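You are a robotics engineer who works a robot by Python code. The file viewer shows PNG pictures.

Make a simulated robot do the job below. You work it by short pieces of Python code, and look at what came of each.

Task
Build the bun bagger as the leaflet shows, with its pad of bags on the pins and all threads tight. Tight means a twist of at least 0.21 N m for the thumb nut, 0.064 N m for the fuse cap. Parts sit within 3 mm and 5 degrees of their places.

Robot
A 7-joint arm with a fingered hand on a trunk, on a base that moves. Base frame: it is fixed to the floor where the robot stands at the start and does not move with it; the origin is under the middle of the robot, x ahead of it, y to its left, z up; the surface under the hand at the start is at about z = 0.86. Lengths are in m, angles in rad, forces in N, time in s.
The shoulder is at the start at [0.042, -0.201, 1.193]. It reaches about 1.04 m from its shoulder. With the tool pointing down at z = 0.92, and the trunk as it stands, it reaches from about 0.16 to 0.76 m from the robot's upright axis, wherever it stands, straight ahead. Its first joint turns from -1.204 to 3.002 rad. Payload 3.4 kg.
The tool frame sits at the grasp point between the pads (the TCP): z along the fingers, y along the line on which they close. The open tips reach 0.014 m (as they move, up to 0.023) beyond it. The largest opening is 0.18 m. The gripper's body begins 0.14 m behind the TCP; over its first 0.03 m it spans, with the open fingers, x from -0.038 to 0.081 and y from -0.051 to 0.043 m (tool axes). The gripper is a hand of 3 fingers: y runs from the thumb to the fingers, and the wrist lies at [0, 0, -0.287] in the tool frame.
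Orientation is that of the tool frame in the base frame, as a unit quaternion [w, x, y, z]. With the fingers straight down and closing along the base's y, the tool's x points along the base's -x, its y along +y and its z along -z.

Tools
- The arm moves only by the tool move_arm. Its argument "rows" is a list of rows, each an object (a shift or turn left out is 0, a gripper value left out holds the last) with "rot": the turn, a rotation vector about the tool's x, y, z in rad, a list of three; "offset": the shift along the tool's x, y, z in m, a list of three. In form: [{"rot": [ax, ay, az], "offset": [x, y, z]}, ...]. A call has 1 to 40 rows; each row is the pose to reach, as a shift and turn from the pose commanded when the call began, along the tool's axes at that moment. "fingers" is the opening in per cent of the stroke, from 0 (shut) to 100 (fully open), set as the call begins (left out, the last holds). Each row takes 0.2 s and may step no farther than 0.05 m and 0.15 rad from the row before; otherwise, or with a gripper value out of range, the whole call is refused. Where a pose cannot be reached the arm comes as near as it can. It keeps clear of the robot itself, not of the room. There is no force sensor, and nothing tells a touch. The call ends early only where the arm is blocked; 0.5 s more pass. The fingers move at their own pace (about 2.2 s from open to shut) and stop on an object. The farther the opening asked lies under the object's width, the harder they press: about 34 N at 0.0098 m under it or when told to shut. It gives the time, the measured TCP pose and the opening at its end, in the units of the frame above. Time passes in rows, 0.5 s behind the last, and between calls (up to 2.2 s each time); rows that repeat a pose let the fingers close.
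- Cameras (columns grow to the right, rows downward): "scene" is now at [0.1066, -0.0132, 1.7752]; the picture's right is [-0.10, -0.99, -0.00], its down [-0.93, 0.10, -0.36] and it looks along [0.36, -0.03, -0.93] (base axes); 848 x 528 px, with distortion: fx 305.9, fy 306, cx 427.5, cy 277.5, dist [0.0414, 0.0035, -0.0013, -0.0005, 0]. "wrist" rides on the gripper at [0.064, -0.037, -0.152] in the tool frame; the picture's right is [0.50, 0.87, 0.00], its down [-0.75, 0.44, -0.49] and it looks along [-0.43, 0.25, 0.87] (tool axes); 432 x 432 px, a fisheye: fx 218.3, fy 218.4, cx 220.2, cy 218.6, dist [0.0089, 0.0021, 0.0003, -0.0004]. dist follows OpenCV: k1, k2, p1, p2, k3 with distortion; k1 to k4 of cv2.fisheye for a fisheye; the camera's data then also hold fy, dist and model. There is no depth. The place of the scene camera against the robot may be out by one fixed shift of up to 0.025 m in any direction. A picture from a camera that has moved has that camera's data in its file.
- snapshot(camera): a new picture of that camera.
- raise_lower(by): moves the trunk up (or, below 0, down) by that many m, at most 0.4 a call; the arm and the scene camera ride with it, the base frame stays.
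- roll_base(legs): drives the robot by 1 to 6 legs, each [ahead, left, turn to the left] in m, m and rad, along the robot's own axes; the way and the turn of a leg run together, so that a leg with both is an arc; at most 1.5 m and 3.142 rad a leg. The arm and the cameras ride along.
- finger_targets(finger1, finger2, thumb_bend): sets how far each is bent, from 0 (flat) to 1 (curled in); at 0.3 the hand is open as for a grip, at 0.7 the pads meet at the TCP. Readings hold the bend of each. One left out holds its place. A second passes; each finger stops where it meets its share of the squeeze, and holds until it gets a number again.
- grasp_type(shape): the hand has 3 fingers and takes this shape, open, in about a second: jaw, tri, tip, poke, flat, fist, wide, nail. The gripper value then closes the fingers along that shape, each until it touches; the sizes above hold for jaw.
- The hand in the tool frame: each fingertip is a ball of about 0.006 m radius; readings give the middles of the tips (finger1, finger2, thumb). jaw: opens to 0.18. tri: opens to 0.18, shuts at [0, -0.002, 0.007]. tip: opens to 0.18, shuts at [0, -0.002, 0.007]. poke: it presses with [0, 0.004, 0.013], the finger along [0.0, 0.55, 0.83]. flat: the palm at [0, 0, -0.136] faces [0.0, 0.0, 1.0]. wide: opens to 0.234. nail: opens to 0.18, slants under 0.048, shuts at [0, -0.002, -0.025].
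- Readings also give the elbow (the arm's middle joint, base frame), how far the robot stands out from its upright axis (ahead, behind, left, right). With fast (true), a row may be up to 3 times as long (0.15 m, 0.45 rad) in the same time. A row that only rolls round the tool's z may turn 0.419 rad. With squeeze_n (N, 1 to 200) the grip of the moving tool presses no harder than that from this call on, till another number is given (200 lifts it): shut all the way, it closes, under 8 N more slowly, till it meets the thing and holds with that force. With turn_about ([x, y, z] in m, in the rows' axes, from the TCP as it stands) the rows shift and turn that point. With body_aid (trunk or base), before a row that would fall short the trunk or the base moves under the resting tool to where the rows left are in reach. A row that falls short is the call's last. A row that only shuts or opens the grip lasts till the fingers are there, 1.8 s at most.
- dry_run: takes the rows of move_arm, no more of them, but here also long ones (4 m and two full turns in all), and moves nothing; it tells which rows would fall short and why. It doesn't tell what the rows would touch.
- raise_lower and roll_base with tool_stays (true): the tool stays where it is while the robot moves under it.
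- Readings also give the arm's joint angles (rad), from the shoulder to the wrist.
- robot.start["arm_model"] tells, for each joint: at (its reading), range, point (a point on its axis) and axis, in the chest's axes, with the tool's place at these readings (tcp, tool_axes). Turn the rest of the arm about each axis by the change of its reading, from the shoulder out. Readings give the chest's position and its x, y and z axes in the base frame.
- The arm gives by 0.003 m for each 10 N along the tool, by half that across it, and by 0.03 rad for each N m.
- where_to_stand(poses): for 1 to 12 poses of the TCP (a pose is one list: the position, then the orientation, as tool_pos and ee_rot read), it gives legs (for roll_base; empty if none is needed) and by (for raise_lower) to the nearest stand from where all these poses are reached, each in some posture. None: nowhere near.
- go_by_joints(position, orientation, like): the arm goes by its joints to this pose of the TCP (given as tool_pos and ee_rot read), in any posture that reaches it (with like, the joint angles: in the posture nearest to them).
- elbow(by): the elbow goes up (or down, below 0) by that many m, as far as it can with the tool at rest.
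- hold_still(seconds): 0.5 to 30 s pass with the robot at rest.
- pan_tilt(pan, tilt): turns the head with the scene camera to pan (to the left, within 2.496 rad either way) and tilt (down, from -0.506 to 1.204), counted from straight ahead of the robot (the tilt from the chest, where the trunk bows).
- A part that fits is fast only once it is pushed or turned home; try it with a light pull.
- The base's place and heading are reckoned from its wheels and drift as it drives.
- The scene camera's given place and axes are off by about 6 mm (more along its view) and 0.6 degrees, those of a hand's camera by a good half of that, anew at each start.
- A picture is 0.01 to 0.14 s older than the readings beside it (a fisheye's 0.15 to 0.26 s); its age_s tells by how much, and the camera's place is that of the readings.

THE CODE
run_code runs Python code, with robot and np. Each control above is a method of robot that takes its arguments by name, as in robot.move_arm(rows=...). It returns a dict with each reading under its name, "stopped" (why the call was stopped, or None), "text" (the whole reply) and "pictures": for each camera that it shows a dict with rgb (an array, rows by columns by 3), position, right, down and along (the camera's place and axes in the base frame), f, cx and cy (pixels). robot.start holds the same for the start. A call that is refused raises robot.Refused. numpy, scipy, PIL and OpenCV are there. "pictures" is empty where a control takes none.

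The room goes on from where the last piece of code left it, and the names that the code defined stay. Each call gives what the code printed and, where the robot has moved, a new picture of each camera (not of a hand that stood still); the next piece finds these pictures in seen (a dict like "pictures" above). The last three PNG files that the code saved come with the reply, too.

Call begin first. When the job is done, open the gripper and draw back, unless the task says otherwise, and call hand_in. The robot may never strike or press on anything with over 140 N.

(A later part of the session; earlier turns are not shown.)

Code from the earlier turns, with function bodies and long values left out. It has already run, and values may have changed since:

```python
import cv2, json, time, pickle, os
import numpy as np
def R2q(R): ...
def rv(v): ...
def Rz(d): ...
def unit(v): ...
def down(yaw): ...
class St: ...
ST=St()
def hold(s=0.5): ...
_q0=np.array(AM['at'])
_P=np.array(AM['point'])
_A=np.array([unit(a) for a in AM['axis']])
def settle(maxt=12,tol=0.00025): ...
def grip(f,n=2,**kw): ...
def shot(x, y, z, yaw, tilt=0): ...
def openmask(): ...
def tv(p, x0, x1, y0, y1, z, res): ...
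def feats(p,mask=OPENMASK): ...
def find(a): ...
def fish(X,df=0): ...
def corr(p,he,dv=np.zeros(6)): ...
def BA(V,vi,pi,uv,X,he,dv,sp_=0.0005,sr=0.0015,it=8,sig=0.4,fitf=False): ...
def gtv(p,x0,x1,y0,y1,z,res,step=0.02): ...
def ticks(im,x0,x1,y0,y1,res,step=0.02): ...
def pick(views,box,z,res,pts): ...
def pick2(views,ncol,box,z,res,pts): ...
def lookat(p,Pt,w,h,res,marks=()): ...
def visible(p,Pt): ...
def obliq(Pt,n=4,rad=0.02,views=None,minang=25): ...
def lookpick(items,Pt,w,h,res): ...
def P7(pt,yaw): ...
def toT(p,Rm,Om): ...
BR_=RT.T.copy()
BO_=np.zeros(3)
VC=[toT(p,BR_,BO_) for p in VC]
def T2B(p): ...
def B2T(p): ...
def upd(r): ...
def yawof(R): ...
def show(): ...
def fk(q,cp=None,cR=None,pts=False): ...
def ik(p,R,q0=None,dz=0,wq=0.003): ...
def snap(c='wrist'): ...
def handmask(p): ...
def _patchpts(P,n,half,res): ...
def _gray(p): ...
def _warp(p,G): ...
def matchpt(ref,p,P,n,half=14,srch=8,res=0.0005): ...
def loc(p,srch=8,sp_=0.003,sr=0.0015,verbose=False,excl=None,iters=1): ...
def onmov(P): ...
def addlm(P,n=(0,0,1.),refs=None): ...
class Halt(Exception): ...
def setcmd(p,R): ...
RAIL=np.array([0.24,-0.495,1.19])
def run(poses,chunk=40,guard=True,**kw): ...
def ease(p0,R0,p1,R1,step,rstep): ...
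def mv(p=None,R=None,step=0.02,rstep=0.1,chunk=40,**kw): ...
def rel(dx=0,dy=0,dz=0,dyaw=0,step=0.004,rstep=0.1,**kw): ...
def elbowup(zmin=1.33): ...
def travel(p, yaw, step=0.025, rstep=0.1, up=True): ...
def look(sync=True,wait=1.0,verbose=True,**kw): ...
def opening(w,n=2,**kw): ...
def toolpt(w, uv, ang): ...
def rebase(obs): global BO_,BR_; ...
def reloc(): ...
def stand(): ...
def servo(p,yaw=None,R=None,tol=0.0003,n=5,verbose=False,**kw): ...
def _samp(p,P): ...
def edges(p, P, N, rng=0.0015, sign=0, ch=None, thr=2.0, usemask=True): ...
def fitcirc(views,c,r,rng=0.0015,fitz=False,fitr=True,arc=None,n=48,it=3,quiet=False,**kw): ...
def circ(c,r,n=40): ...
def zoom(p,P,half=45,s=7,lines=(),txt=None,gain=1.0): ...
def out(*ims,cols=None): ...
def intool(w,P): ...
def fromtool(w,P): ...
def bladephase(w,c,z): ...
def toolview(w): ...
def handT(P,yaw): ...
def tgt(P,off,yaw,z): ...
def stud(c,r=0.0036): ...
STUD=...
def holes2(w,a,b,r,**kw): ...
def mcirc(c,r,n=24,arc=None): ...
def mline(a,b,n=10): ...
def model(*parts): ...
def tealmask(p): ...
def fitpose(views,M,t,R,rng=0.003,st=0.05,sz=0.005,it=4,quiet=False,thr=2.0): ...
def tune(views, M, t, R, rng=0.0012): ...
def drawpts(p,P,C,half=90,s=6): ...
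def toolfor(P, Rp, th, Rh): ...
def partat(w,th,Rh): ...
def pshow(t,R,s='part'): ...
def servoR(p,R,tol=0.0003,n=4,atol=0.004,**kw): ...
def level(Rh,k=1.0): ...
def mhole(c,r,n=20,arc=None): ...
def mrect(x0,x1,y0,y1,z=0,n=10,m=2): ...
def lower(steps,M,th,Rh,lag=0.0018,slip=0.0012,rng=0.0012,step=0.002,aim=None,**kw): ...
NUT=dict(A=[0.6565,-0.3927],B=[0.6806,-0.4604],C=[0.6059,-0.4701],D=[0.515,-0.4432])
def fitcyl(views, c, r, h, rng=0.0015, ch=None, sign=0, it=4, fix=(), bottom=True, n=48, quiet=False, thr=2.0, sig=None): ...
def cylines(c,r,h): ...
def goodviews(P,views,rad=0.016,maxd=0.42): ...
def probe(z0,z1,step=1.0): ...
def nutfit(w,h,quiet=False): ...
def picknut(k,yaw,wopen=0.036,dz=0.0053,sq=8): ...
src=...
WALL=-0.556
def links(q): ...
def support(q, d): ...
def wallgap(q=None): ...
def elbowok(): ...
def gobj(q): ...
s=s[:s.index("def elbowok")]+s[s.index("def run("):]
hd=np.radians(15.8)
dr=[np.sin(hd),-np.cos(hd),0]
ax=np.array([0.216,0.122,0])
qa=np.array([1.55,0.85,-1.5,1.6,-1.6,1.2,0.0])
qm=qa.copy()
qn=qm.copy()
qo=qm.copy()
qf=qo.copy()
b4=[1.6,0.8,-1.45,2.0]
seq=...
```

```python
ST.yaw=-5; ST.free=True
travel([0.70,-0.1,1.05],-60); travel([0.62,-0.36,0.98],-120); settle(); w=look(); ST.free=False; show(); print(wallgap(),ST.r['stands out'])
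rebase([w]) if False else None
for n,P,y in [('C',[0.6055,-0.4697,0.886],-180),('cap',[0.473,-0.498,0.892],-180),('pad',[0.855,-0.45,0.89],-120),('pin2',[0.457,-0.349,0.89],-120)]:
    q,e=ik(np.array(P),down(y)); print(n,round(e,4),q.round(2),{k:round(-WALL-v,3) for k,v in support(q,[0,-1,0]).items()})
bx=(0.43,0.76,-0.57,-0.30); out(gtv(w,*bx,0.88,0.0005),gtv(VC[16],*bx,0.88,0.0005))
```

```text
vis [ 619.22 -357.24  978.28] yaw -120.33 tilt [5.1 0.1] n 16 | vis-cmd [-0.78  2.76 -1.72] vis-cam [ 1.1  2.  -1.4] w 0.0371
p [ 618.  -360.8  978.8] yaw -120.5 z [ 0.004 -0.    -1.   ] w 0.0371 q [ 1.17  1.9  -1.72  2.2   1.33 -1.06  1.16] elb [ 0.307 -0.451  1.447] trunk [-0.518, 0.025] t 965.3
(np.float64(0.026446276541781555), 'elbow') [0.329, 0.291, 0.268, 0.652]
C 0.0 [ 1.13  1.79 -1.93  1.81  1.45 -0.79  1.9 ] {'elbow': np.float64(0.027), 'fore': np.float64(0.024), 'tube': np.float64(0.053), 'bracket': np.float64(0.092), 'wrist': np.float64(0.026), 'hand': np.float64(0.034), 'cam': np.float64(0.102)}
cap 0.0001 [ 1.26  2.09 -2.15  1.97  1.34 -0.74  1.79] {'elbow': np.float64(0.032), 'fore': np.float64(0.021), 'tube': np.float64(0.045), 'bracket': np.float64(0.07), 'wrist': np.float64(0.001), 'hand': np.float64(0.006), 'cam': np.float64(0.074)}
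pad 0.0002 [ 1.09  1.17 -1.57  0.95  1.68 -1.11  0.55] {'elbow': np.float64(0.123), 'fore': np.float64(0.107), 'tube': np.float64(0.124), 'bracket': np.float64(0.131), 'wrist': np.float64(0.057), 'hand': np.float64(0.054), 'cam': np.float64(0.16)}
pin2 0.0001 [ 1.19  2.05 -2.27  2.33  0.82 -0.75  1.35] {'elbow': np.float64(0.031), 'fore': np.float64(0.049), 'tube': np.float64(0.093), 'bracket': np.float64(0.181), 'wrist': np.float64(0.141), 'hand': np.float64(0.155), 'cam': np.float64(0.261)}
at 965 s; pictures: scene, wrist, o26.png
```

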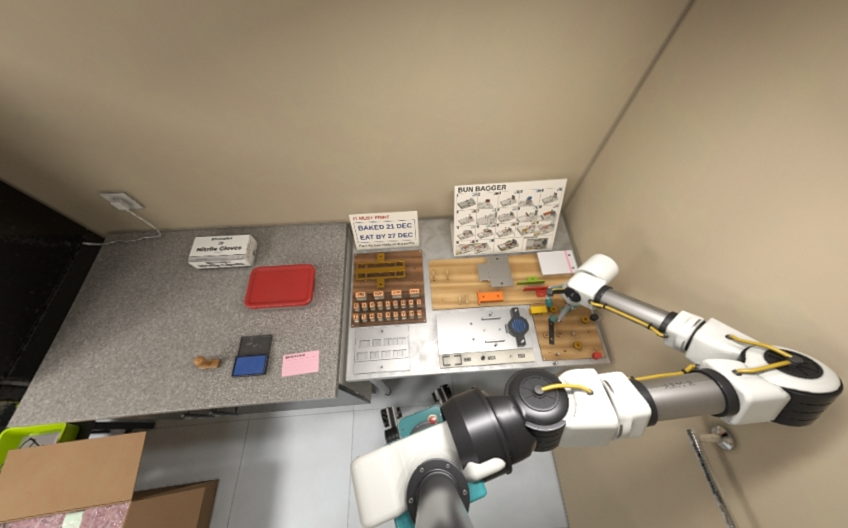

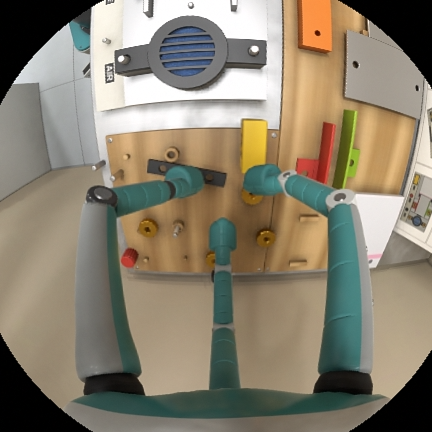

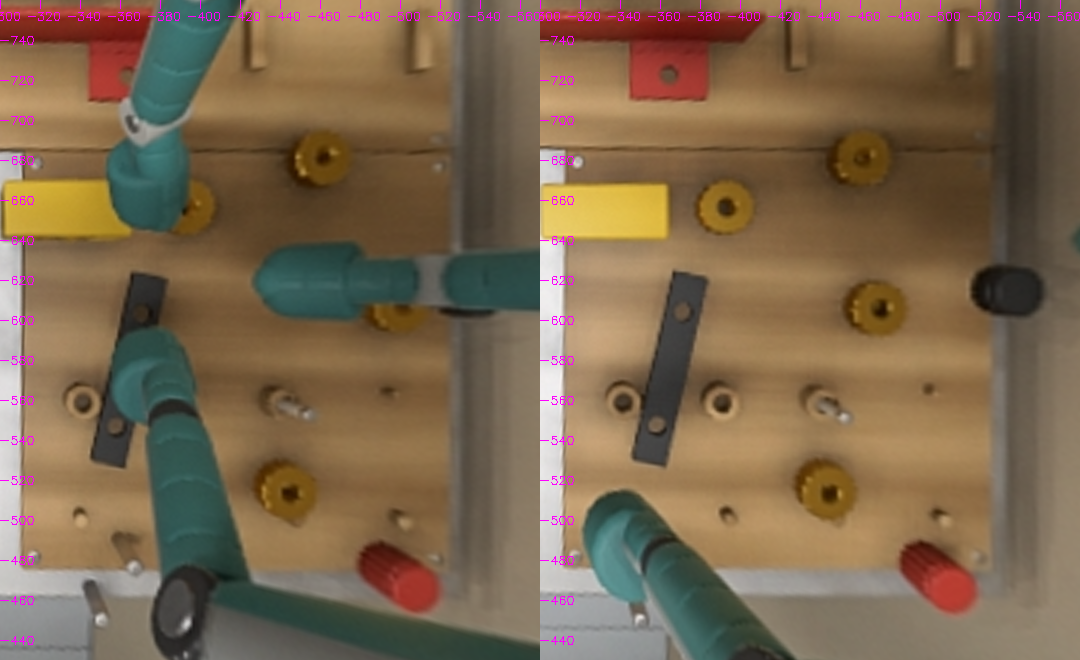

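```python
opening(0.12); travel([0.61,-0.41,0.96],-180); wa=look(); print(wallgap()); 
travel([0.61,-0.41,0.96],-90); wb=look(); print(wallgap())
bx=(0.56,0.68,-0.57,-0.43); out(gtv(wa,*bx,0.88,0.00025),gtv(wb,*bx,0.88,0.00025),gtv(VC[3],*bx,0.88,0.00025))
```

```text
vis [ 609.89 -410.93  959.08] yaw -179.93 tilt [-4.6  1.7] n 13 | vis-cmd [-0.11 -0.93 -0.92] vis-cam [ 1.3  0.1 -3. ] w 0.1206
(np.float64(0.026664946108108878), 'elbow')
vis [ 610.41 -408.56  960.39] yaw -90.14 tilt [6.2 1.5] n 8 | vis-cmd [0.41 1.44 0.39] vis-cam [ 0.5  2.1 -1.5] w 0.1206
(np.float64(0.028336928431757724), 'elbow')
at 977 s; pictures: scene, wrist, o27.png
```

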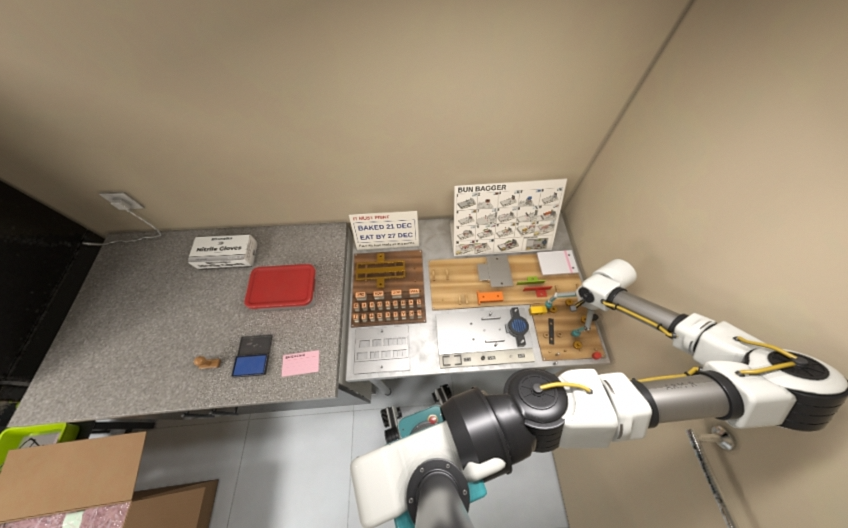

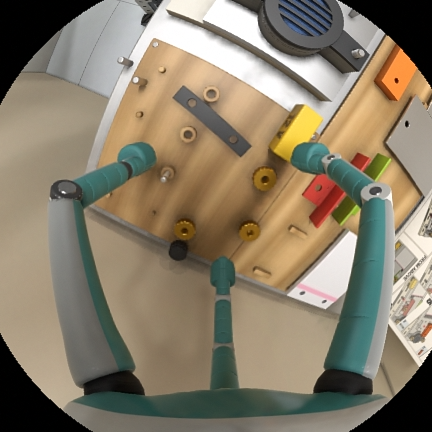

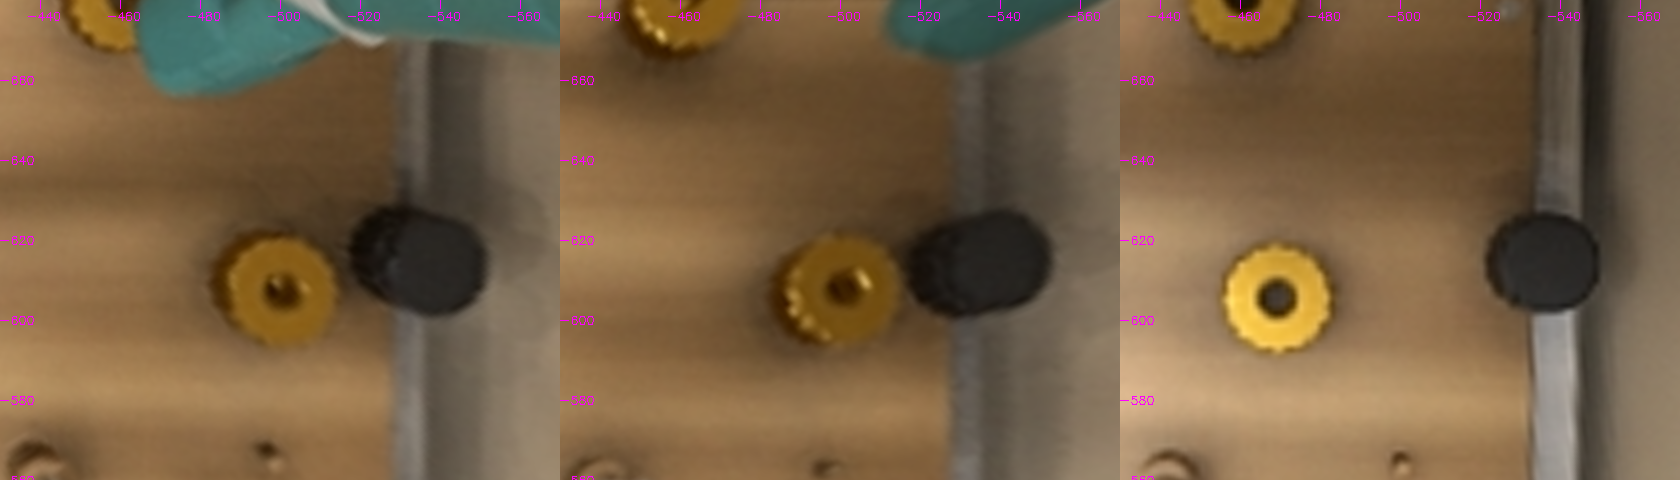

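```python
NUT['C'],_,_=fitcyl([wa,wb],[0.608,-0.4995,0.8807],0.0138,0.009,ch=[0,0,1],sign=1,fix='zrh')
opening(0.036); travel([0.66,-0.43,0.95],-180); print(wallgap())
w,h=picknut('B',-180); t=toolview(w); print(wallgap(),ST.r['stands out'])
out(zoom(t,h,40,8,cylines(h,0.0138,0.012)+[circ(h,0.0043)]))
```

```text
cyl [ 607.3  -500.75  880.7 ] d 27.60 h 9.00 n 65 med 0.39 sd [0.13 0.14 0.01 0.01 0.01]
(np.float64(0.027950031676386655), 'elbow')
vis [ 682.03 -462.81  934.99] yaw -179.66 tilt [-3.6 -5.4] n 7 | vis-cmd [ 1.27 -1.53 -0.01] vis-cam [ 0.2  2.3 -2.1] w 0.035
vis [ 679.35 -460.3   909.21] yaw 179.91 tilt [-5.1 -4.1] n 5 | vis-cmd [-1.41  0.98 -0.79] vis-cam [ 1.6  2.1 -1.3] w 0.035
cyl [ 680.17 -460.8   880.7 ] d 27.60 h 9.00 n 37 med 0.32 sd [0.13 0.12 0.01 0.01 0.01]
servo 2 err [ 0.09 -0.61 -0.31] ang [ 3.8 -5.   2.1] n 5
vis [ 680.53 -461.84  885.62] yaw 179.80 tilt [-4.7 -4.3] n 5 | vis-cmd [ 0.37 -1.04 -0.38] vis-cam [ 1.6  1.9 -2.1] w 0.035
0.022
vis [ 680.31 -461.97  900.22] yaw 179.87 tilt [-3.6 -6.3] n 7 | vis-cmd [-0.22 -0.13 -0.41] vis-cam [ 1.2  0.9 -1.1] w 0.022
nut rim [ 1.96  2.56 -4.92] hole [ 2.03  0.94 -4.92] d 8.4
(np.float64(0.030304200331563336), 'fore') [0.384, 0.291, 0.268, 0.743]
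at 1000 s; pictures: scene, wrist, o28.png
```

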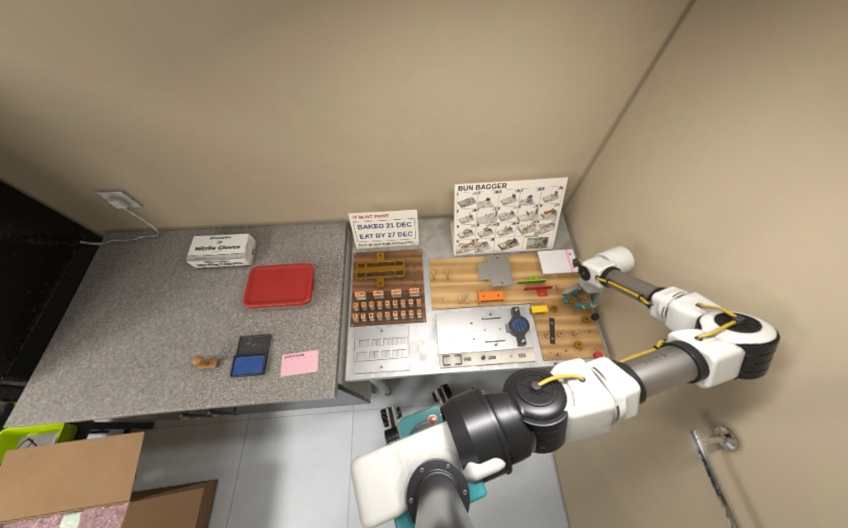

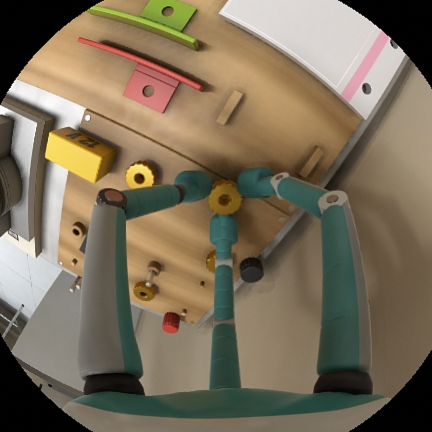

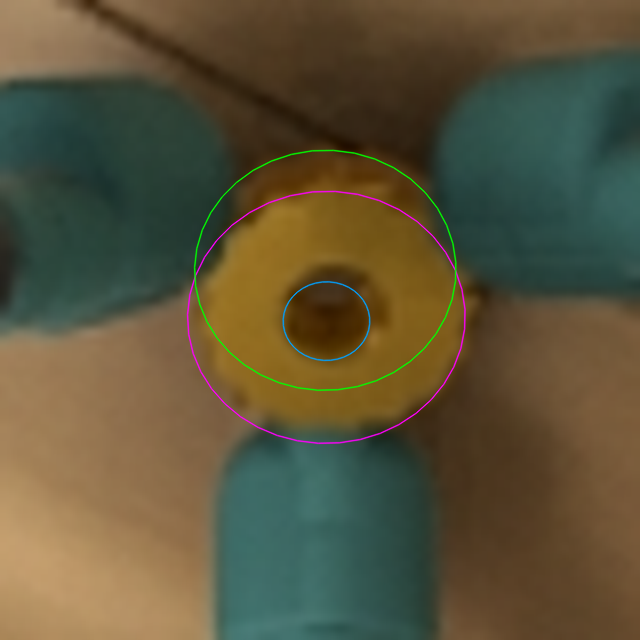

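```python
print({k:round(v-ax@dr,3) for k,v in support(ST.q,dr).items()},ST.r['stands out'])
src=r'''
def blob(p,c,rin,r0,r1,rng=0.004,sign=1,ch=(1,1,0),res=0.0002):
    # centre of a dark (sign=1) or bright round spot on the level plane through c
    n=int((r1+rng)/res)+1; g=np.arange(-n,n+1)*res; P=np.array(c,float)+g[:,None,None]*np.array([1.,0,0])+g[None,:,None]*np.array([0,1.,0])
    im,_=_samp(p,P); im=np.log(10+np.maximum(0,im@np.array(ch,np.float32)/np.sum(np.abs(ch))))
    m=int(r1/res); k=np.hypot(*np.mgrid[-m:m+1,-m:m+1])*res; a=np.clip((rin-k)/(3*res)+.5,0,1); b=(k>r0)&(k<r1); K=(b/b.sum()-a/a.sum()).astype(np.float32)*sign
    s=cv2.matchTemplate(im.astype(np.float32),K,cv2.TM_CCORR); i,j=np.unravel_index(s.argmax(),s.shape); o=(s.shape[0]-1)/2
    return np.array(c,float)+[(i-o)*res,(j-o)*res,0]
def nutfit(w,h,quiet=False):
    t=toolview(w); c=blob(t,h,0.005,0.0058,0.009)
    c2,r,_=fitcyl(t,c,0.0137,0.009,ch=[1,1,-2],sign=-1,fix='zrh',quiet=True,rng=0.001,bottom=False,it=2)
    if not quiet: print('nut hole',(c*1000).round(2),'rim',(c2*1000).round(2))
    return c
'''
open('/workdir/lib15.py','w').write(src); exec(src)
h=nutfit(w,h)
rel(dz=70,step=0.012); travel([0.66,-0.33,0.98],-120); travel([0.6452,-0.2337,0.975],60); settle(); w=look(); h=nutfit(w,h); show()
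t=toolview(w); out(zoom(t,h,40,8,cylines(h,0.0137,0.012)+[circ(h,0.005)]))
```

```text
{'elbow': np.float64(0.662), 'fore': np.float64(0.684), 'tube': np.float64(0.667), 'bracket': np.float64(0.662), 'wrist': np.float64(0.736), 'hand': np.float64(0.74), 'cam': np.float64(0.691)} [0.384, 0.291, 0.268, 0.743]
nut hole [ 0.83  0.94 -4.92] rim [ 0.26  0.82 -4.92]
vis [ 644.43 -234.14  978.01] yaw 60.02 tilt [3.2 8.7] n 31 | vis-cmd [-0.77 -0.44  3.01] vis-cam [ 2.1  0.7 -1.7] w 0.0228
nut hole [ 1.83  1.34 -4.92] rim [ 1.01  1.04 -4.92]
p [ 644.  -236.5  978.3] yaw 60.0 z [ 0.004  0.006 -1.   ] w 0.0228 q [ 0.89  1.72 -1.38  2.35  1.28 -1.16 -1.64] elb [ 0.378 -0.445  1.418] trunk [-0.505, 0.037] t 1017.7
at 1018 s; pictures: scene, wrist, o29.png
```

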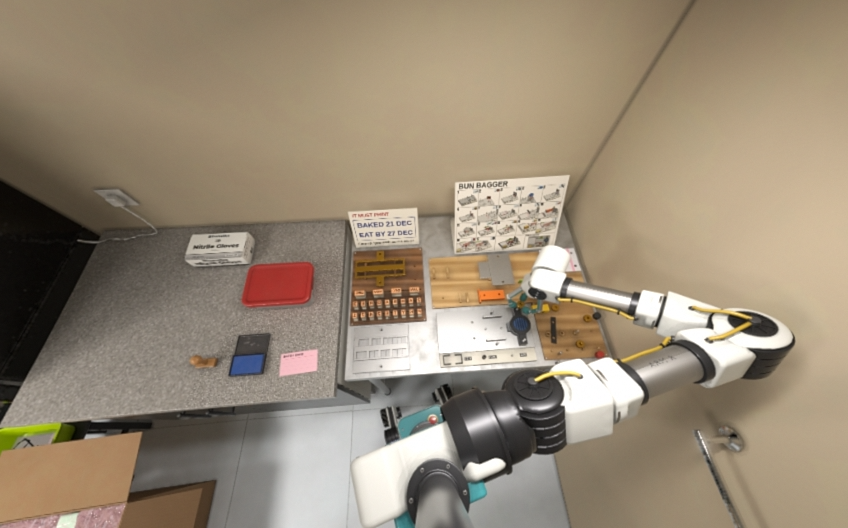

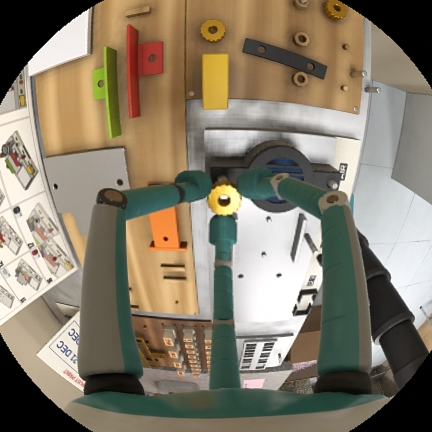

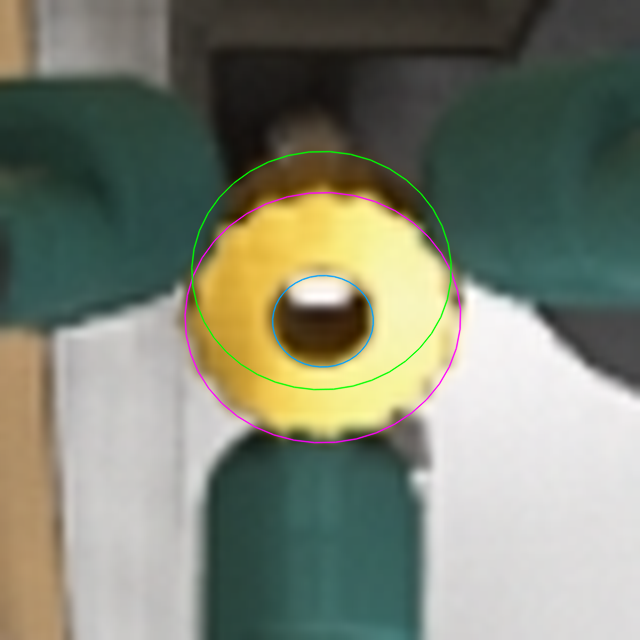

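```python
src=r'''
def nutfit(w,h,quiet=False):
    t=toolview(w); c=blob(t,h,0.005,0.0058,0.009,rng=0.003)
    c2,r,_=fitcyl(t,c,0.0137,0.009,ch=[1,1,-2],sign=-1,fix='zrh',quiet=True,rng=0.0014,bottom=False,it=3)
    if not quiet: print('nut hole',(c*1000).round(2),'rim',(c2*1000).round(2))
    return c2 if np.linalg.norm(c2-c)<0.0016 else c
def knurl(w,c,n=None):
    a=np.radians(np.arange(360)); P=np.array(c)+np.array([0.0125,0.013,0.0135])[None,:,None]*np.c_[np.cos(a),np.sin(a),0*a][:,None]
    im,mk=_samp(tealmask(w),P); g=np.log(20+np.maximum(0,(im[...,0]+im[...,1]-2*im[...,2]).mean(1))); g=g-cv2.blur(np.r_[g,g,g][None],(21,1))[0,360:720]; g=g*(mk.min(1)>0)
    F={k:(g*np.exp(1j*k*a)).sum() for k in range(10,26)}
    if n is None: return {k:round(abs(f),1) for k,f in F.items()}
    return np.degrees(np.angle(F[n]))/n,abs(F[n])
'''
open('/workdir/lib16.py','w').write(src); exec(src)
h=nutfit(w,h); print(knurl(toolview(w),h))
travel([0.6452,-0.2337,0.965],90); w=look(); h=nutfit(w,h)
S_=STUD['FR']; w=servoR(tgt(S_,h,90,0.953),down(90)); h=nutfit(w,h); print(partat(w,h,np.eye(3))[0]); a0=zoom(w,w['tp'],35,8)
w,_,_=lower([1.5,1.5,1,1,1,1,1,1,1,1],None,h,None,lag=0.001); h2=nutfit(w,h); show()
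out(a0,zoom(w,w['tp'],35,8))
```

```text
nut hole [ 1.83  1.34 -4.92] rim [ 1.    1.03 -4.92]
{10: np.float64(1.1), 11: np.float64(2.7), 12: np.float64(1.3), 13: np.float64(0.9), 14: np.float64(1.3), 15: np.float64(1.5), 16: np.float64(9.7), 17: np.float64(4.6), 18: np.float64(1.9), 19: np.float64(2.1), 20: np.float64(1.4), 21: np.float64(2.2), 22: np.float64(1.5), 23: np.float64(0.2), 24: np.float64(1.0), 25: np.float64(0.3)}
vis [ 644.87 -233.83  963.79] yaw 89.73 tilt [-6.7 -5.2] n 16 | vis-cmd [-0.33 -0.13 -1.21] vis-cam [ 1.6  1.3 -1.6] w 0.0228
nut hole [ 1.6   1.43 -4.92] rim [ 0.72  0.45 -4.92]
servo 4 err [-0.18 -0.77 -0.35] ang [3.2 1.  4.7] n 16
nut hole [ 1.52  1.45 -4.92] rim [ 0.65  0.57 -4.92]
[ 0.6453 -0.233   0.9484]
lag 0.2 z 952.0 inhand [0. 0. 0.] part [ 645.67 -233.74  947.12] yaw 89.73 lean [-0.01  0.24]
lag 0.6 z 951.0 inhand [0. 0. 0.] part [ 645.54 -233.29  946.08] yaw 89.72 lean [-0.04  0.21]
lag 1.3 z 950.6 inhand [0. 0. 0.] part [ 645.73 -233.24  945.68] yaw 89.72 lean [-0.04  0.22]
contact
nut hole [ 1.45  1.77 -4.92] rim [ 0.88  1.03 -4.92]
p [ 645.  -235.8  951.2] yaw 89.7 z [ 0.003 -0.003 -1.   ] w 0.0233 q [ 0.82  1.68 -1.38  2.32  1.21 -1.12 -2.13] elb [ 0.391 -0.443  1.41 ] trunk [-0.505, 0.037] t 1031.2
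at 1031 s; pictures: scene, wrist, o30.png
```

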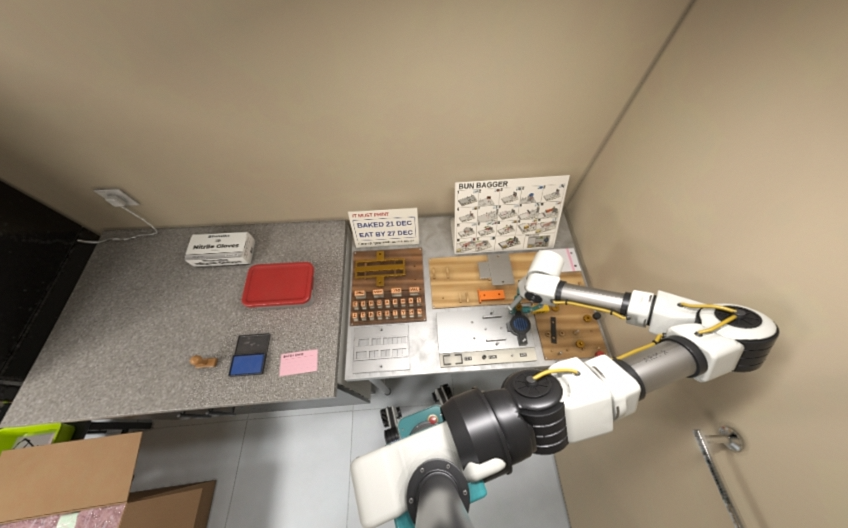

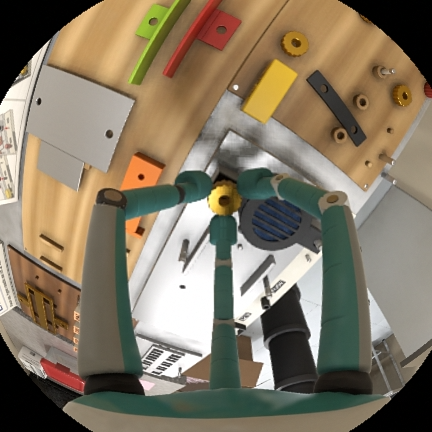

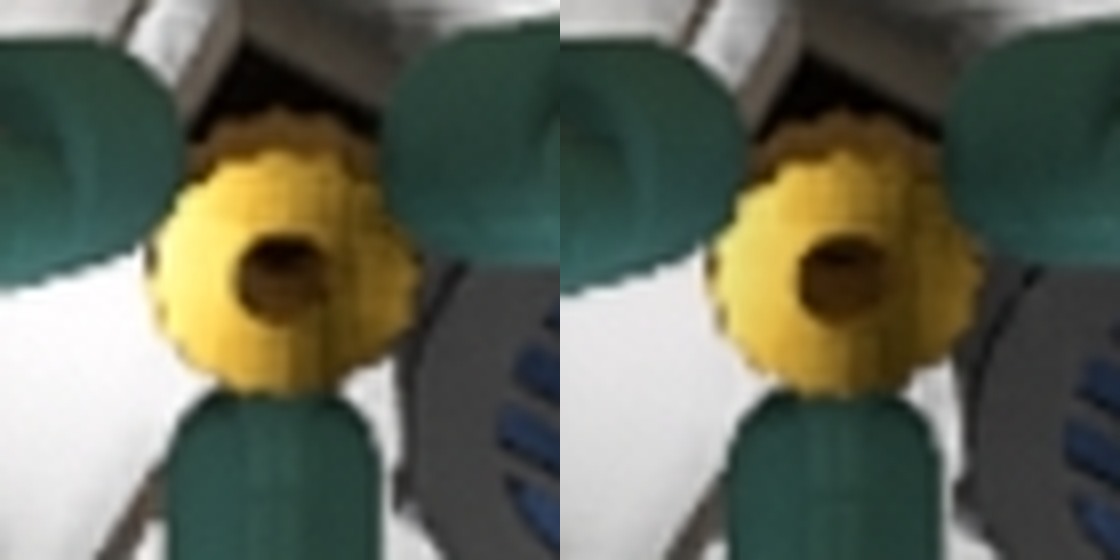

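```python
t=toolview(w); c1=blob(t,h,0.005,0.0058,0.009,rng=0.003)
c3,r3=fitcirc(tealmask(t),c1,0.0135,rng=0.0015,ch=[1,1,-1],sign=-1,n=96); c4,r4=fitcirc(tealmask(t),c1,0.0048,rng=0.001,ch=[1,1,-1],sign=1)
for c_ in (c1,c3,c4): print(partat(w,c_,np.eye(3))[0]*1000)
out(zoom(t,c1,25,14,[circ(c3,r3),circ(c4,r4),circ(c1,0.0005)]))
```

```text
circ [ 1.26  1.59 -4.92] d 25.94 n 60 med 0.19
circ [ 1.66  1.47 -4.92] d 9.84 n 45 med 0.17
[ 644.5291 -232.4356  945.6746]
[ 644.7094 -232.6294  945.6755]
[ 644.8303 -232.231   945.6741]
at 1031 s; pictures: o31.png
```

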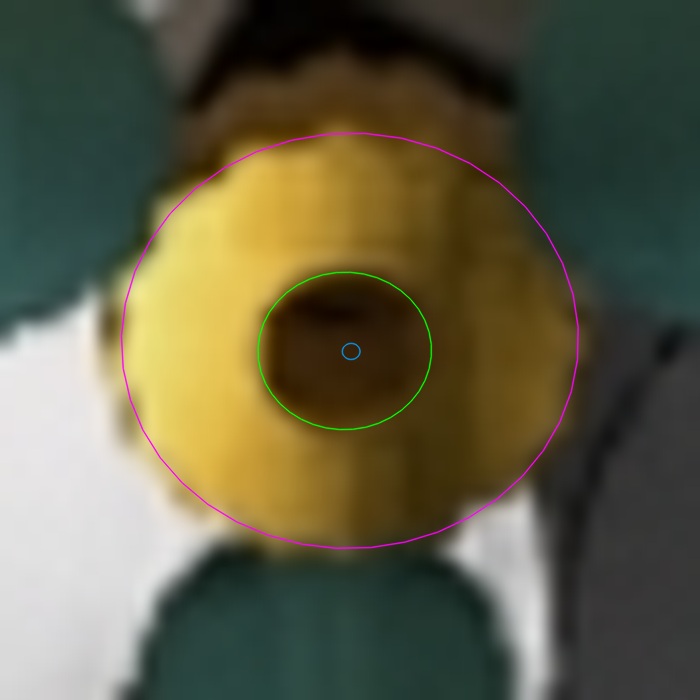

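```python
s=open('/workdir/lib16.py').read()
s=s[s.index('def knurl'):]+r'''
def nutfit(w,h,quiet=False):
    t=toolview(w); c=blob(t,h,0.005,0.0058,0.009,rng=0.003); tm=tealmask(t)
    c3,r3=fitcirc(tm,c,0.013,rng=0.0015,ch=[1,1,-1],sign=-1,n=96,quiet=True); c4,r4=fitcirc(tm,c,0.0049,rng=0.001,ch=[1,1,-1],sign=1,quiet=True)
    if not quiet: print('nut blob',(c*1000).round(2)[:2],'rim',(c3*1000).round(2)[:2],'%.1f'%(r3*2000),'hole',(c4*1000).round(2)[:2],'%.1f'%(r4*2000))
    return np.median([c,c3,c4],0)
'''
open('/workdir/lib16.py','w').write(s); exec(s)
rel(dz=3.5); w=look(); h=nutfit(w,h)
w=servoR(tgt(S_,h,90,0.9525),down(90),tol=0.0003,n=6); h=nutfit(w,h); print(partat(w,h,np.eye(3))[0])
w,_,_=lower([1.5,1,1,1,1,1,1,1,1,1],None,h,None,lag=0.001); h2=nutfit(w,h)
```

```text
vis [ 645.48 -233.59  953.56] yaw 89.65 tilt [ 0.5 -4.8] n 12 | vis-cmd [-0.36  0.06  0.7 ] vis-cam [ 0.9  1.  -2.5] w 0.0233
nut blob [1.45 1.77] rim [1.25 1.59] 25.9 hole [1.73 1.49] 9.8
servo 4 err [ 0.03 -0.14 -0.29] ang [-6.3 -0.6 -4. ] n 16
nut blob [1.05 1.59] rim [1.09 1.59] 26.0 hole [1.39 1.55] 9.9
[ 0.6452 -0.2339  0.9479]
lag -0.0 z 951.3 inhand [0. 0. 0.] part [ 644.35 -233.71  946.37] yaw 90.21 lean [-0.03 -0.36]
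lag -0.1 z 950.1 inhand [0. 0. 0.] part [ 644.66 -234.62  945.23] yaw 90.20 lean [ 0.02 -0.41]
lag 0.5 z 949.8 inhand [0. 0. 0.] part [ 644.77 -234.3   944.88] yaw 90.17 lean [ 0.03 -0.38]
lag -1.2 z 947.1 inhand [0. 0. 0.] part [ 644.26 -233.68  942.21] yaw 90.22 lean [-0.02 -0.35]
lag -0.5 z 946.8 inhand [0. 0. 0.] part [ 644.24 -233.84  941.85] yaw 90.23 lean [-0.06 -0.35]
lag 0.1 z 946.4 inhand [0. 0. 0.] part [ 644.14 -233.7   941.45] yaw 90.21 lean [-0.04 -0.32]
lag 1.0 z 946.3 inhand [0. 0. 0.] part [ 643.95 -233.64  941.34] yaw 90.20 lean [-0.04 -0.36]
lag 1.6 z 945.9 inhand [0. 0. 0.] part [ 644.28 -233.75  940.98] yaw 90.25 lean [-0.07 -0.36]
contact
nut blob [2.69 2.19] rim [2.2  2.12] 26.2 hole [2.63 1.99] 10.0
at 1050 s; pictures: scene, wrist
```

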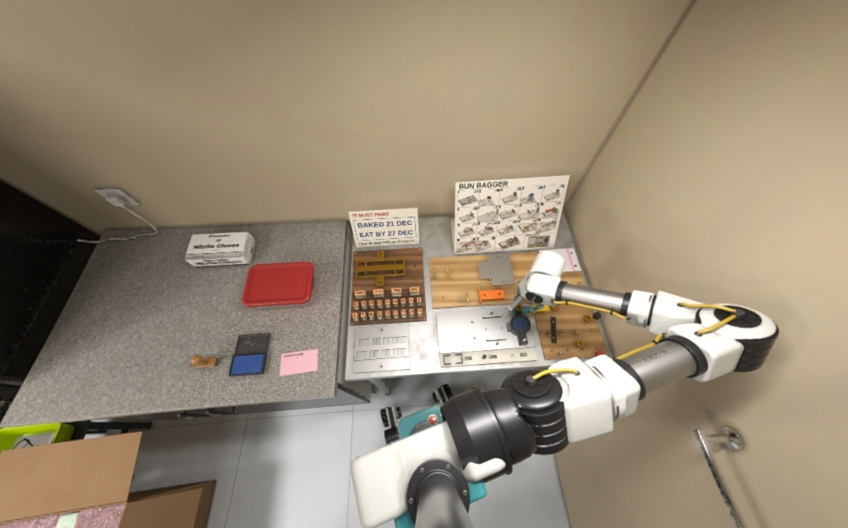

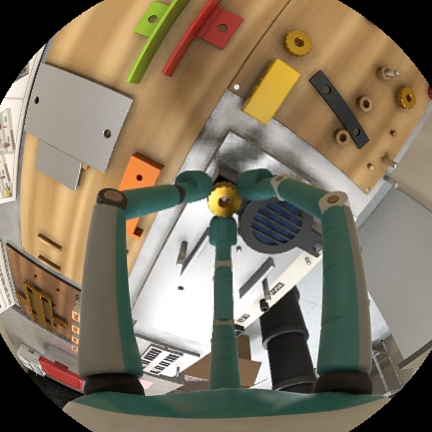

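```python
t=toolview(w); print(ST.w,ST.tips)
out(zoom(t,h,30,12,[circ(h,0.013),circ(h,0.0049)]+[circ(h-[0,0,0.012],0.0137)]),zoom(w,S_,30,12,[circ(S_,0.004),circ(S_+[0,0,0.012],0.0049),circ(S_+[0,0,0.008],0.0049)]))
```

```text
0.0235 [[ 0.0145  0.0092  0.0065]
 [-0.0167  0.0092  0.007 ]
 [-0.0002 -0.0159  0.0068]]
at 1050 s; pictures: o32.png
```

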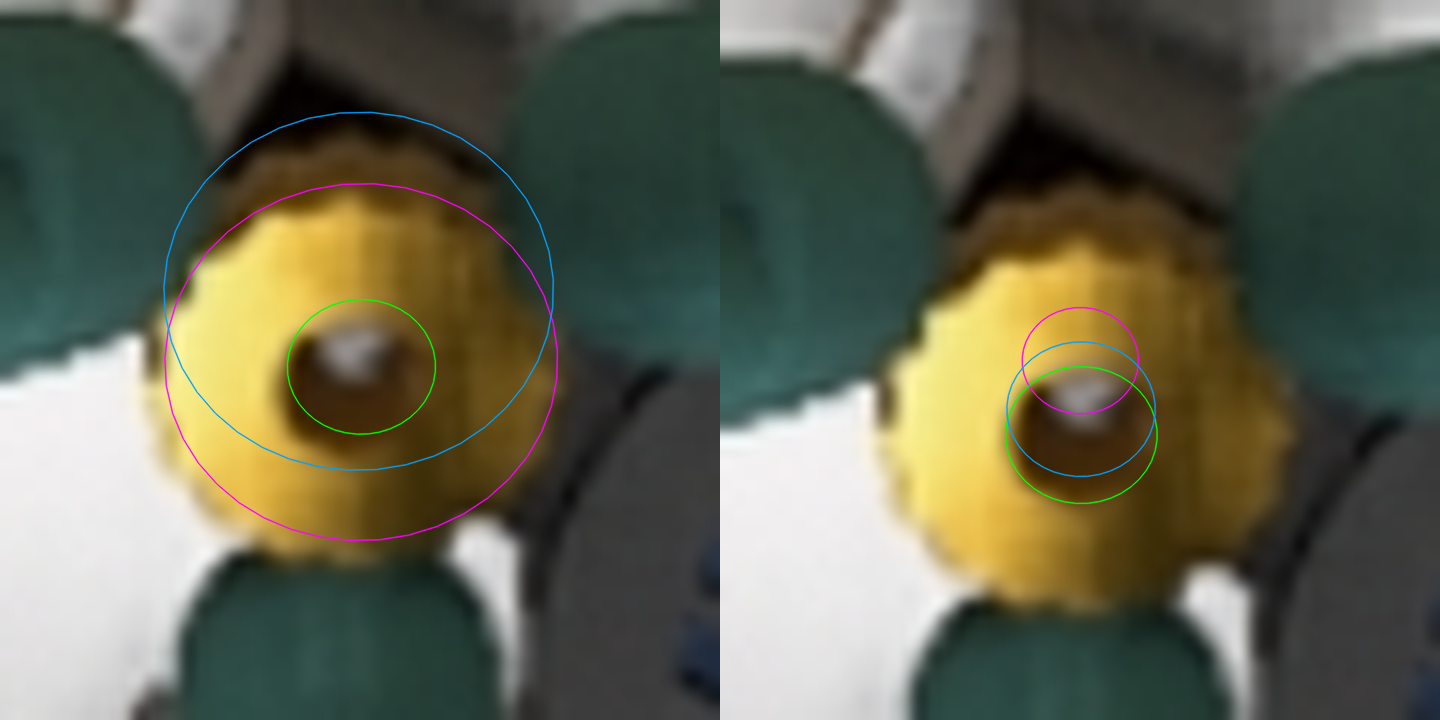

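```python
src=r'''
def axisz(w,c_hand,S):
    # height at which the line of sight through the seen centre passes the stud's axis, and the miss
    P=partat(w,c_hand,np.eye(3))[0]; C=w['position']; d=P-C; k=((S[:2]-C[:2])@d[:2])/(d[:2]@d[:2]); Q=C+k*d
    return Q[2],float(np.cross(np.r_[unit(d[:2]),0],np.r_[Q[:2]-S[:2],0])[2])
def nutstate(S,h,tag=''):
    w=look(sync=False,verbose=False,wait=0.7); c=nutfit(w,h,quiet=True); z,miss=axisz(w,c,S); ph,amp=knurl(toolview(w),c,16)
    dy=(yawof(w['tR'])-yawof(ST.cR_)+180)%360-180
    print(tag,'yaw %.1f yawlag %.2f tcpz %.1f lag %.1f xy-cmd'%(ST.yaw,dy,w['tp'][2]*1000,(w['tp'][2]-ST.cp_[2])*1000),((w['tp']-ST.cp_)[:2]*1000).round(1),'nutz %.1f miss %.1f knurl %.1f (%.0f) w %.4f n%d'%(z*1000,miss*1000,ph,amp,ST.w,w['nl']))
    return dict(w=w,z=z,ph=ph,amp=amp,dy=dy,c=c)
def turn(S,h,dyaw,z=None,rstep=0.12):
    y0=ST.yaw; n=max(1,int(np.ceil(abs(np.radians(dyaw))/rstep))); z0=ST.cp_[2]; z=z0 if z is None else z; R0=ST.cR_.copy(); c0=ST.cp_+Rz(y0)@[h[0],h[1],0]
    P=[]
    for k in range(1,n+1):
        a=dyaw*k/n; c=c0+(np.r_[S[:2],0]-c0)*k/n; p=c-Rz(y0+a)@[h[0],h[1],0]; p[2]=z0+(z-z0)*k/n; P.append((p,down(y0+a)))
    run(P); ST.yaw=y0+dyaw
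'''
open('/workdir/lib17.py','w').write(src); exec(src)
h=np.array([0.0012,0.0016,-0.002]); ST.yaw=90
s0=nutstate(S_,h); ims=[]
for i in range(6):
    turn(S_,h,-30,z=s0['w']['tp'][2]-0.001); s0=nutstate(S_,h); ims.append(zoom(s0['w'],s0['w']['tp'],28,6))
out(*ims)
```

```text
yaw 90.0 yawlag 0.03 tcpz 945.8 lag 1.5 xy-cmd [-0.9  0. ] nutz 945.0 miss 0.6 knurl 9.5 (11) w 0.0235 n13
 yaw 60.0 yawlag 0.13 tcpz 946.0 lag 1.2 xy-cmd [-0.5  0.5] nutz 944.8 miss 0.0 knurl 10.7 (12) w 0.0235 n24
 yaw 30.0 yawlag -0.02 tcpz 946.2 lag 1.2 xy-cmd [0.2 0.8] nutz 944.2 miss -0.1 knurl 10.3 (10) w 0.0241 n35
 yaw 0.0 yawlag -0.00 tcpz 945.9 lag 0.6 xy-cmd [0.2 0.4] nutz 943.4 miss 0.3 knurl 9.5 (6) w 0.0242 n23
 yaw -30.0 yawlag 0.03 tcpz 945.8 lag 0.9 xy-cmd [0.3 0.5] nutz 943.2 miss 0.7 knurl 10.1 (5) w 0.0243 n23
 yaw -60.0 yawlag 0.30 tcpz 945.4 lag 0.6 xy-cmd [ 0.5 -0.2] nutz 941.6 miss -0.0 knurl -11.1 (6) w 0.0235 n12
 yaw -90.0 yawlag -0.04 tcpz 945.6 lag 1.2 xy-cmd [ 1.  -0.1] nutz 942.0 miss 0.1 knurl 9.5 (7) w 0.0234 n25
at 1064 s; pictures: scene, wrist
```

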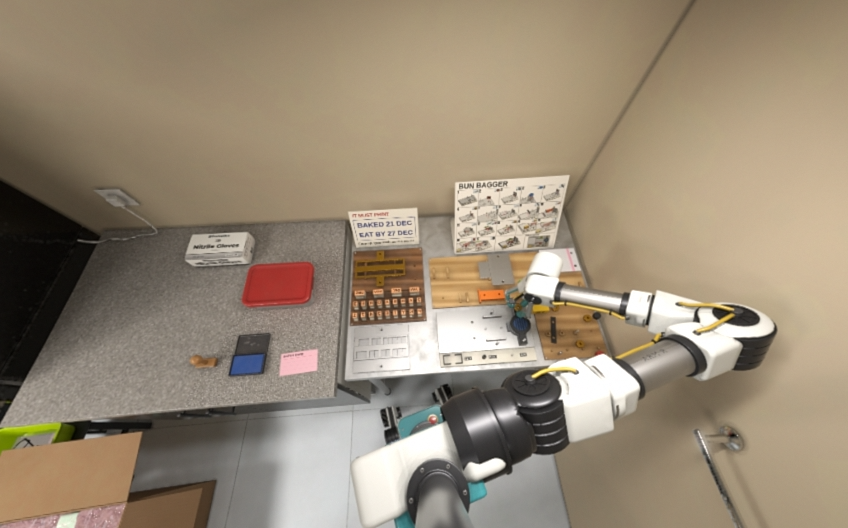

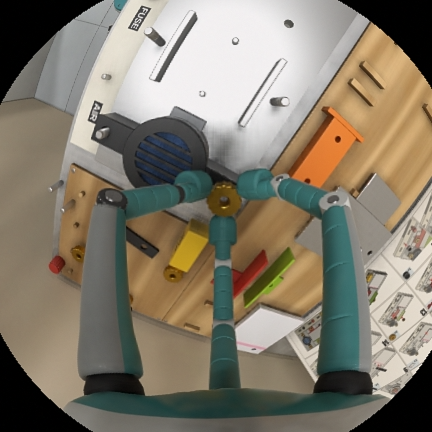

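```python
ims=[]
for i in range(3):
    turn(S_,h,-40,z=s0['w']['tp'][2]-0.0012); s0=nutstate(S_,h); ims.append(zoom(s0['w'],s0['w']['tp'],28,7))
show()
for dz in (2,1.5):
    rel(dz=dz); s0=nutstate(S_,h,'pull')
ims.append(zoom(s0['w'],s0['w']['tp'],28,7)); rel(dz=-3); s0=nutstate(S_,h)
out(*ims); time.sleep(0.3)
```

```text
yaw -130.0 yawlag 0.07 tcpz 945.0 lag 0.6 xy-cmd [ 0.5 -0.8] nutz 942.6 miss -0.1 knurl 10.8 (8) w 0.0240 n19
 yaw -170.0 yawlag 0.15 tcpz 944.7 lag 0.9 xy-cmd [-0.  -0.6] nutz 947.9 miss -1.9 knurl -0.2 (4) w 0.0241 n13
 yaw -210.0 yawlag 0.37 tcpz 944.3 lag 0.8 xy-cmd [-0.9 -1.3] nutz 943.9 miss 0.2 knurl 9.8 (11) w 0.0254 n12
p [ 645.2 -236.8  945.4] yaw 150.4 z [-0.003 -0.001 -1.   ] w 0.0254 q [ 1.07  1.73 -1.48  2.37  1.32 -1.23  3.04] elb [ 0.372 -0.445  1.365] trunk [-0.45, 0.092] t 1073.9
pull yaw -210.0 yawlag 0.31 tcpz 944.8 lag -0.7 xy-cmd [-0.9 -1.1] nutz 944.3 miss 0.1 knurl 10.6 (9) w 0.0253 n12
pull yaw -210.0 yawlag 0.25 tcpz 945.2 lag -1.8 xy-cmd [-0.5 -1. ] nutz 943.7 miss 0.1 knurl 10.5 (9) w 0.0253 n10
 yaw -210.0 yawlag 0.38 tcpz 944.8 lag 0.8 xy-cmd [-0.7 -0.8] nutz 944.9 miss -0.0 knurl 10.4 (9) w 0.0254 n10
at 1078 s; pictures: scene, wrist, o34.png
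```

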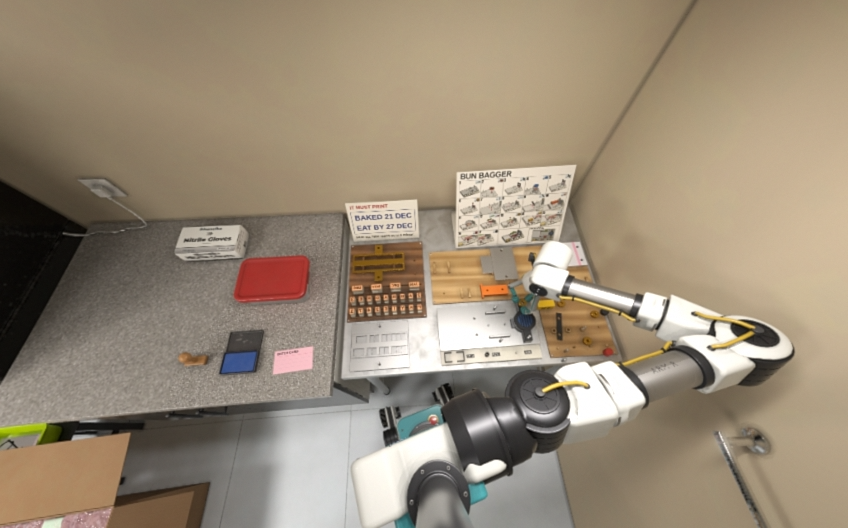

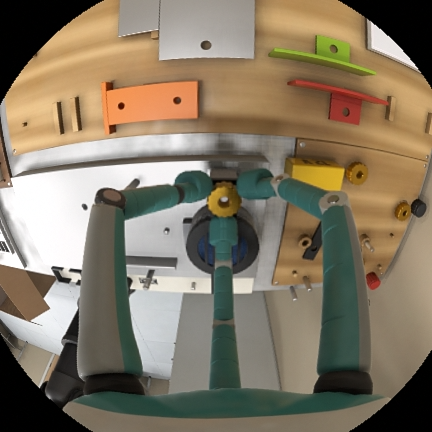

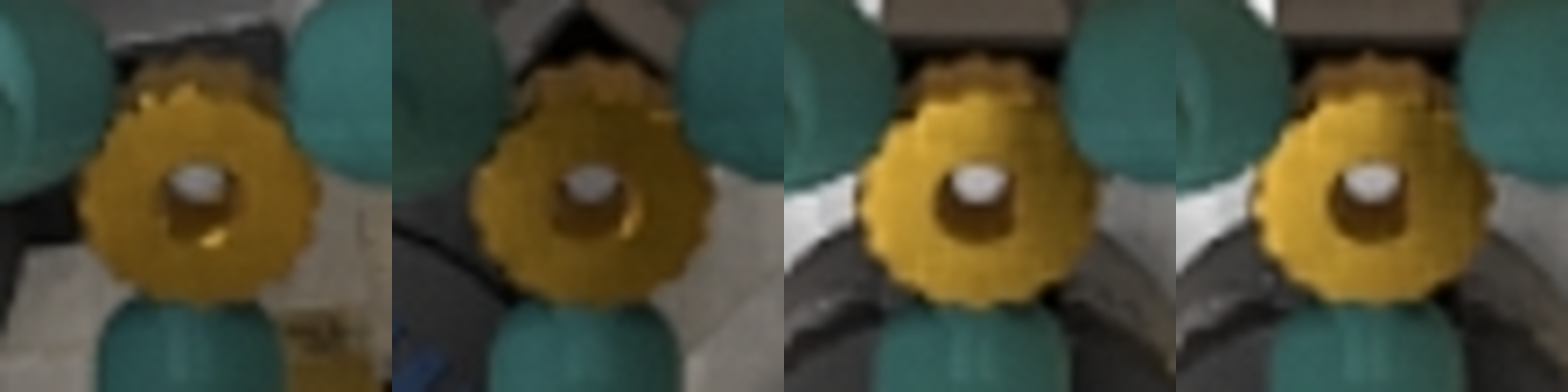

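```python
src=r'''
H0=np.zeros(3)
def nutfree(S,z,tag=''):
    w=look(sync=True,verbose=False,wait=0.7); c=blob(w,[S[0],S[1],z],0.005,0.0058,0.009,rng=0.003)
    c3,r3=fitcirc(tealmask(w),c,0.013,rng=0.0015,ch=[1,1,-1],sign=-1,n=96,quiet=True)
    C=w['position']; d=c3-C; k=((S[:2]-C[:2])@d[:2])/(d[:2]@d[:2]); ph,amp=knurl(w,c3,16)
    return w,(C+k*d)[2],ph,amp
def regrip(S,yaw,z,sq,wopen=0.036,zup=None):
    opening(wopen,n=1); hold(0.4)
    if zup is not None: mv([S[0],S[1],zup],ST.cR_,step=0.004)
    turn(S,H0,yaw-ST.yaw,z=z if zup is None else zup,rstep=0.28)
    if zup is not None: mv([S[0],S[1],z],yaw,step=0.004)
    w=servoR([S[0],S[1],z],down(yaw),tol=0.0005,n=2,atol=0.03)
    grip(0,n=1,squeeze_n=sq); hold(1.0); return w
def stroke(S,total,stepdeg,zmin,pitch=0.0015,zrel=-0.003):
    s=nutstate(S,[0,0,zrel],'grip'); ph0=s['ph']; done=0
    while done<total-1:
        a=min(stepdeg,total-done); z=max(zmin,min(ST.cp_[2],s['w']['tp'][2])-pitch*a/360)
        turn(S,H0,-a,z=z,rstep=0.15); done+=a; s=nutstate(S,s['c'])
        d=(s['ph']-ph0+11.25)%22.5-11.25
        if abs(d)>3.5 and s['amp']>5 or s['dy']>0.9: print('slip or load'); return s,done,True
    return s,done,False
'''
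open('/workdir/lib18.py','w').write(src); exec(src)
rel(dz=0.8); regrip(S_,90,0.9465,8); s,done,sl=stroke(S_,290,58,0.9435); show()
regrip(S_,90,0.9455,8); s,done,sl=stroke(S_,290,58,0.9435); show()
out(zoom(s['w'],s['w']['tp'],28,9)); time.sleep(0.3)
```

```text
Traceback (most recent call last):
  File "code86", line 26, in <module>
    rel(dz=0.8); regrip(S_,90,0.9465,8); s,done,sl=stroke(S_,290,58,0.9435); show()
                 ~~~~~~^^^^^^^^^^^^^^^^
Refused: 0.4 is not a number from 0.5 to 30
at 1080 s; pictures: scene, wrist
```

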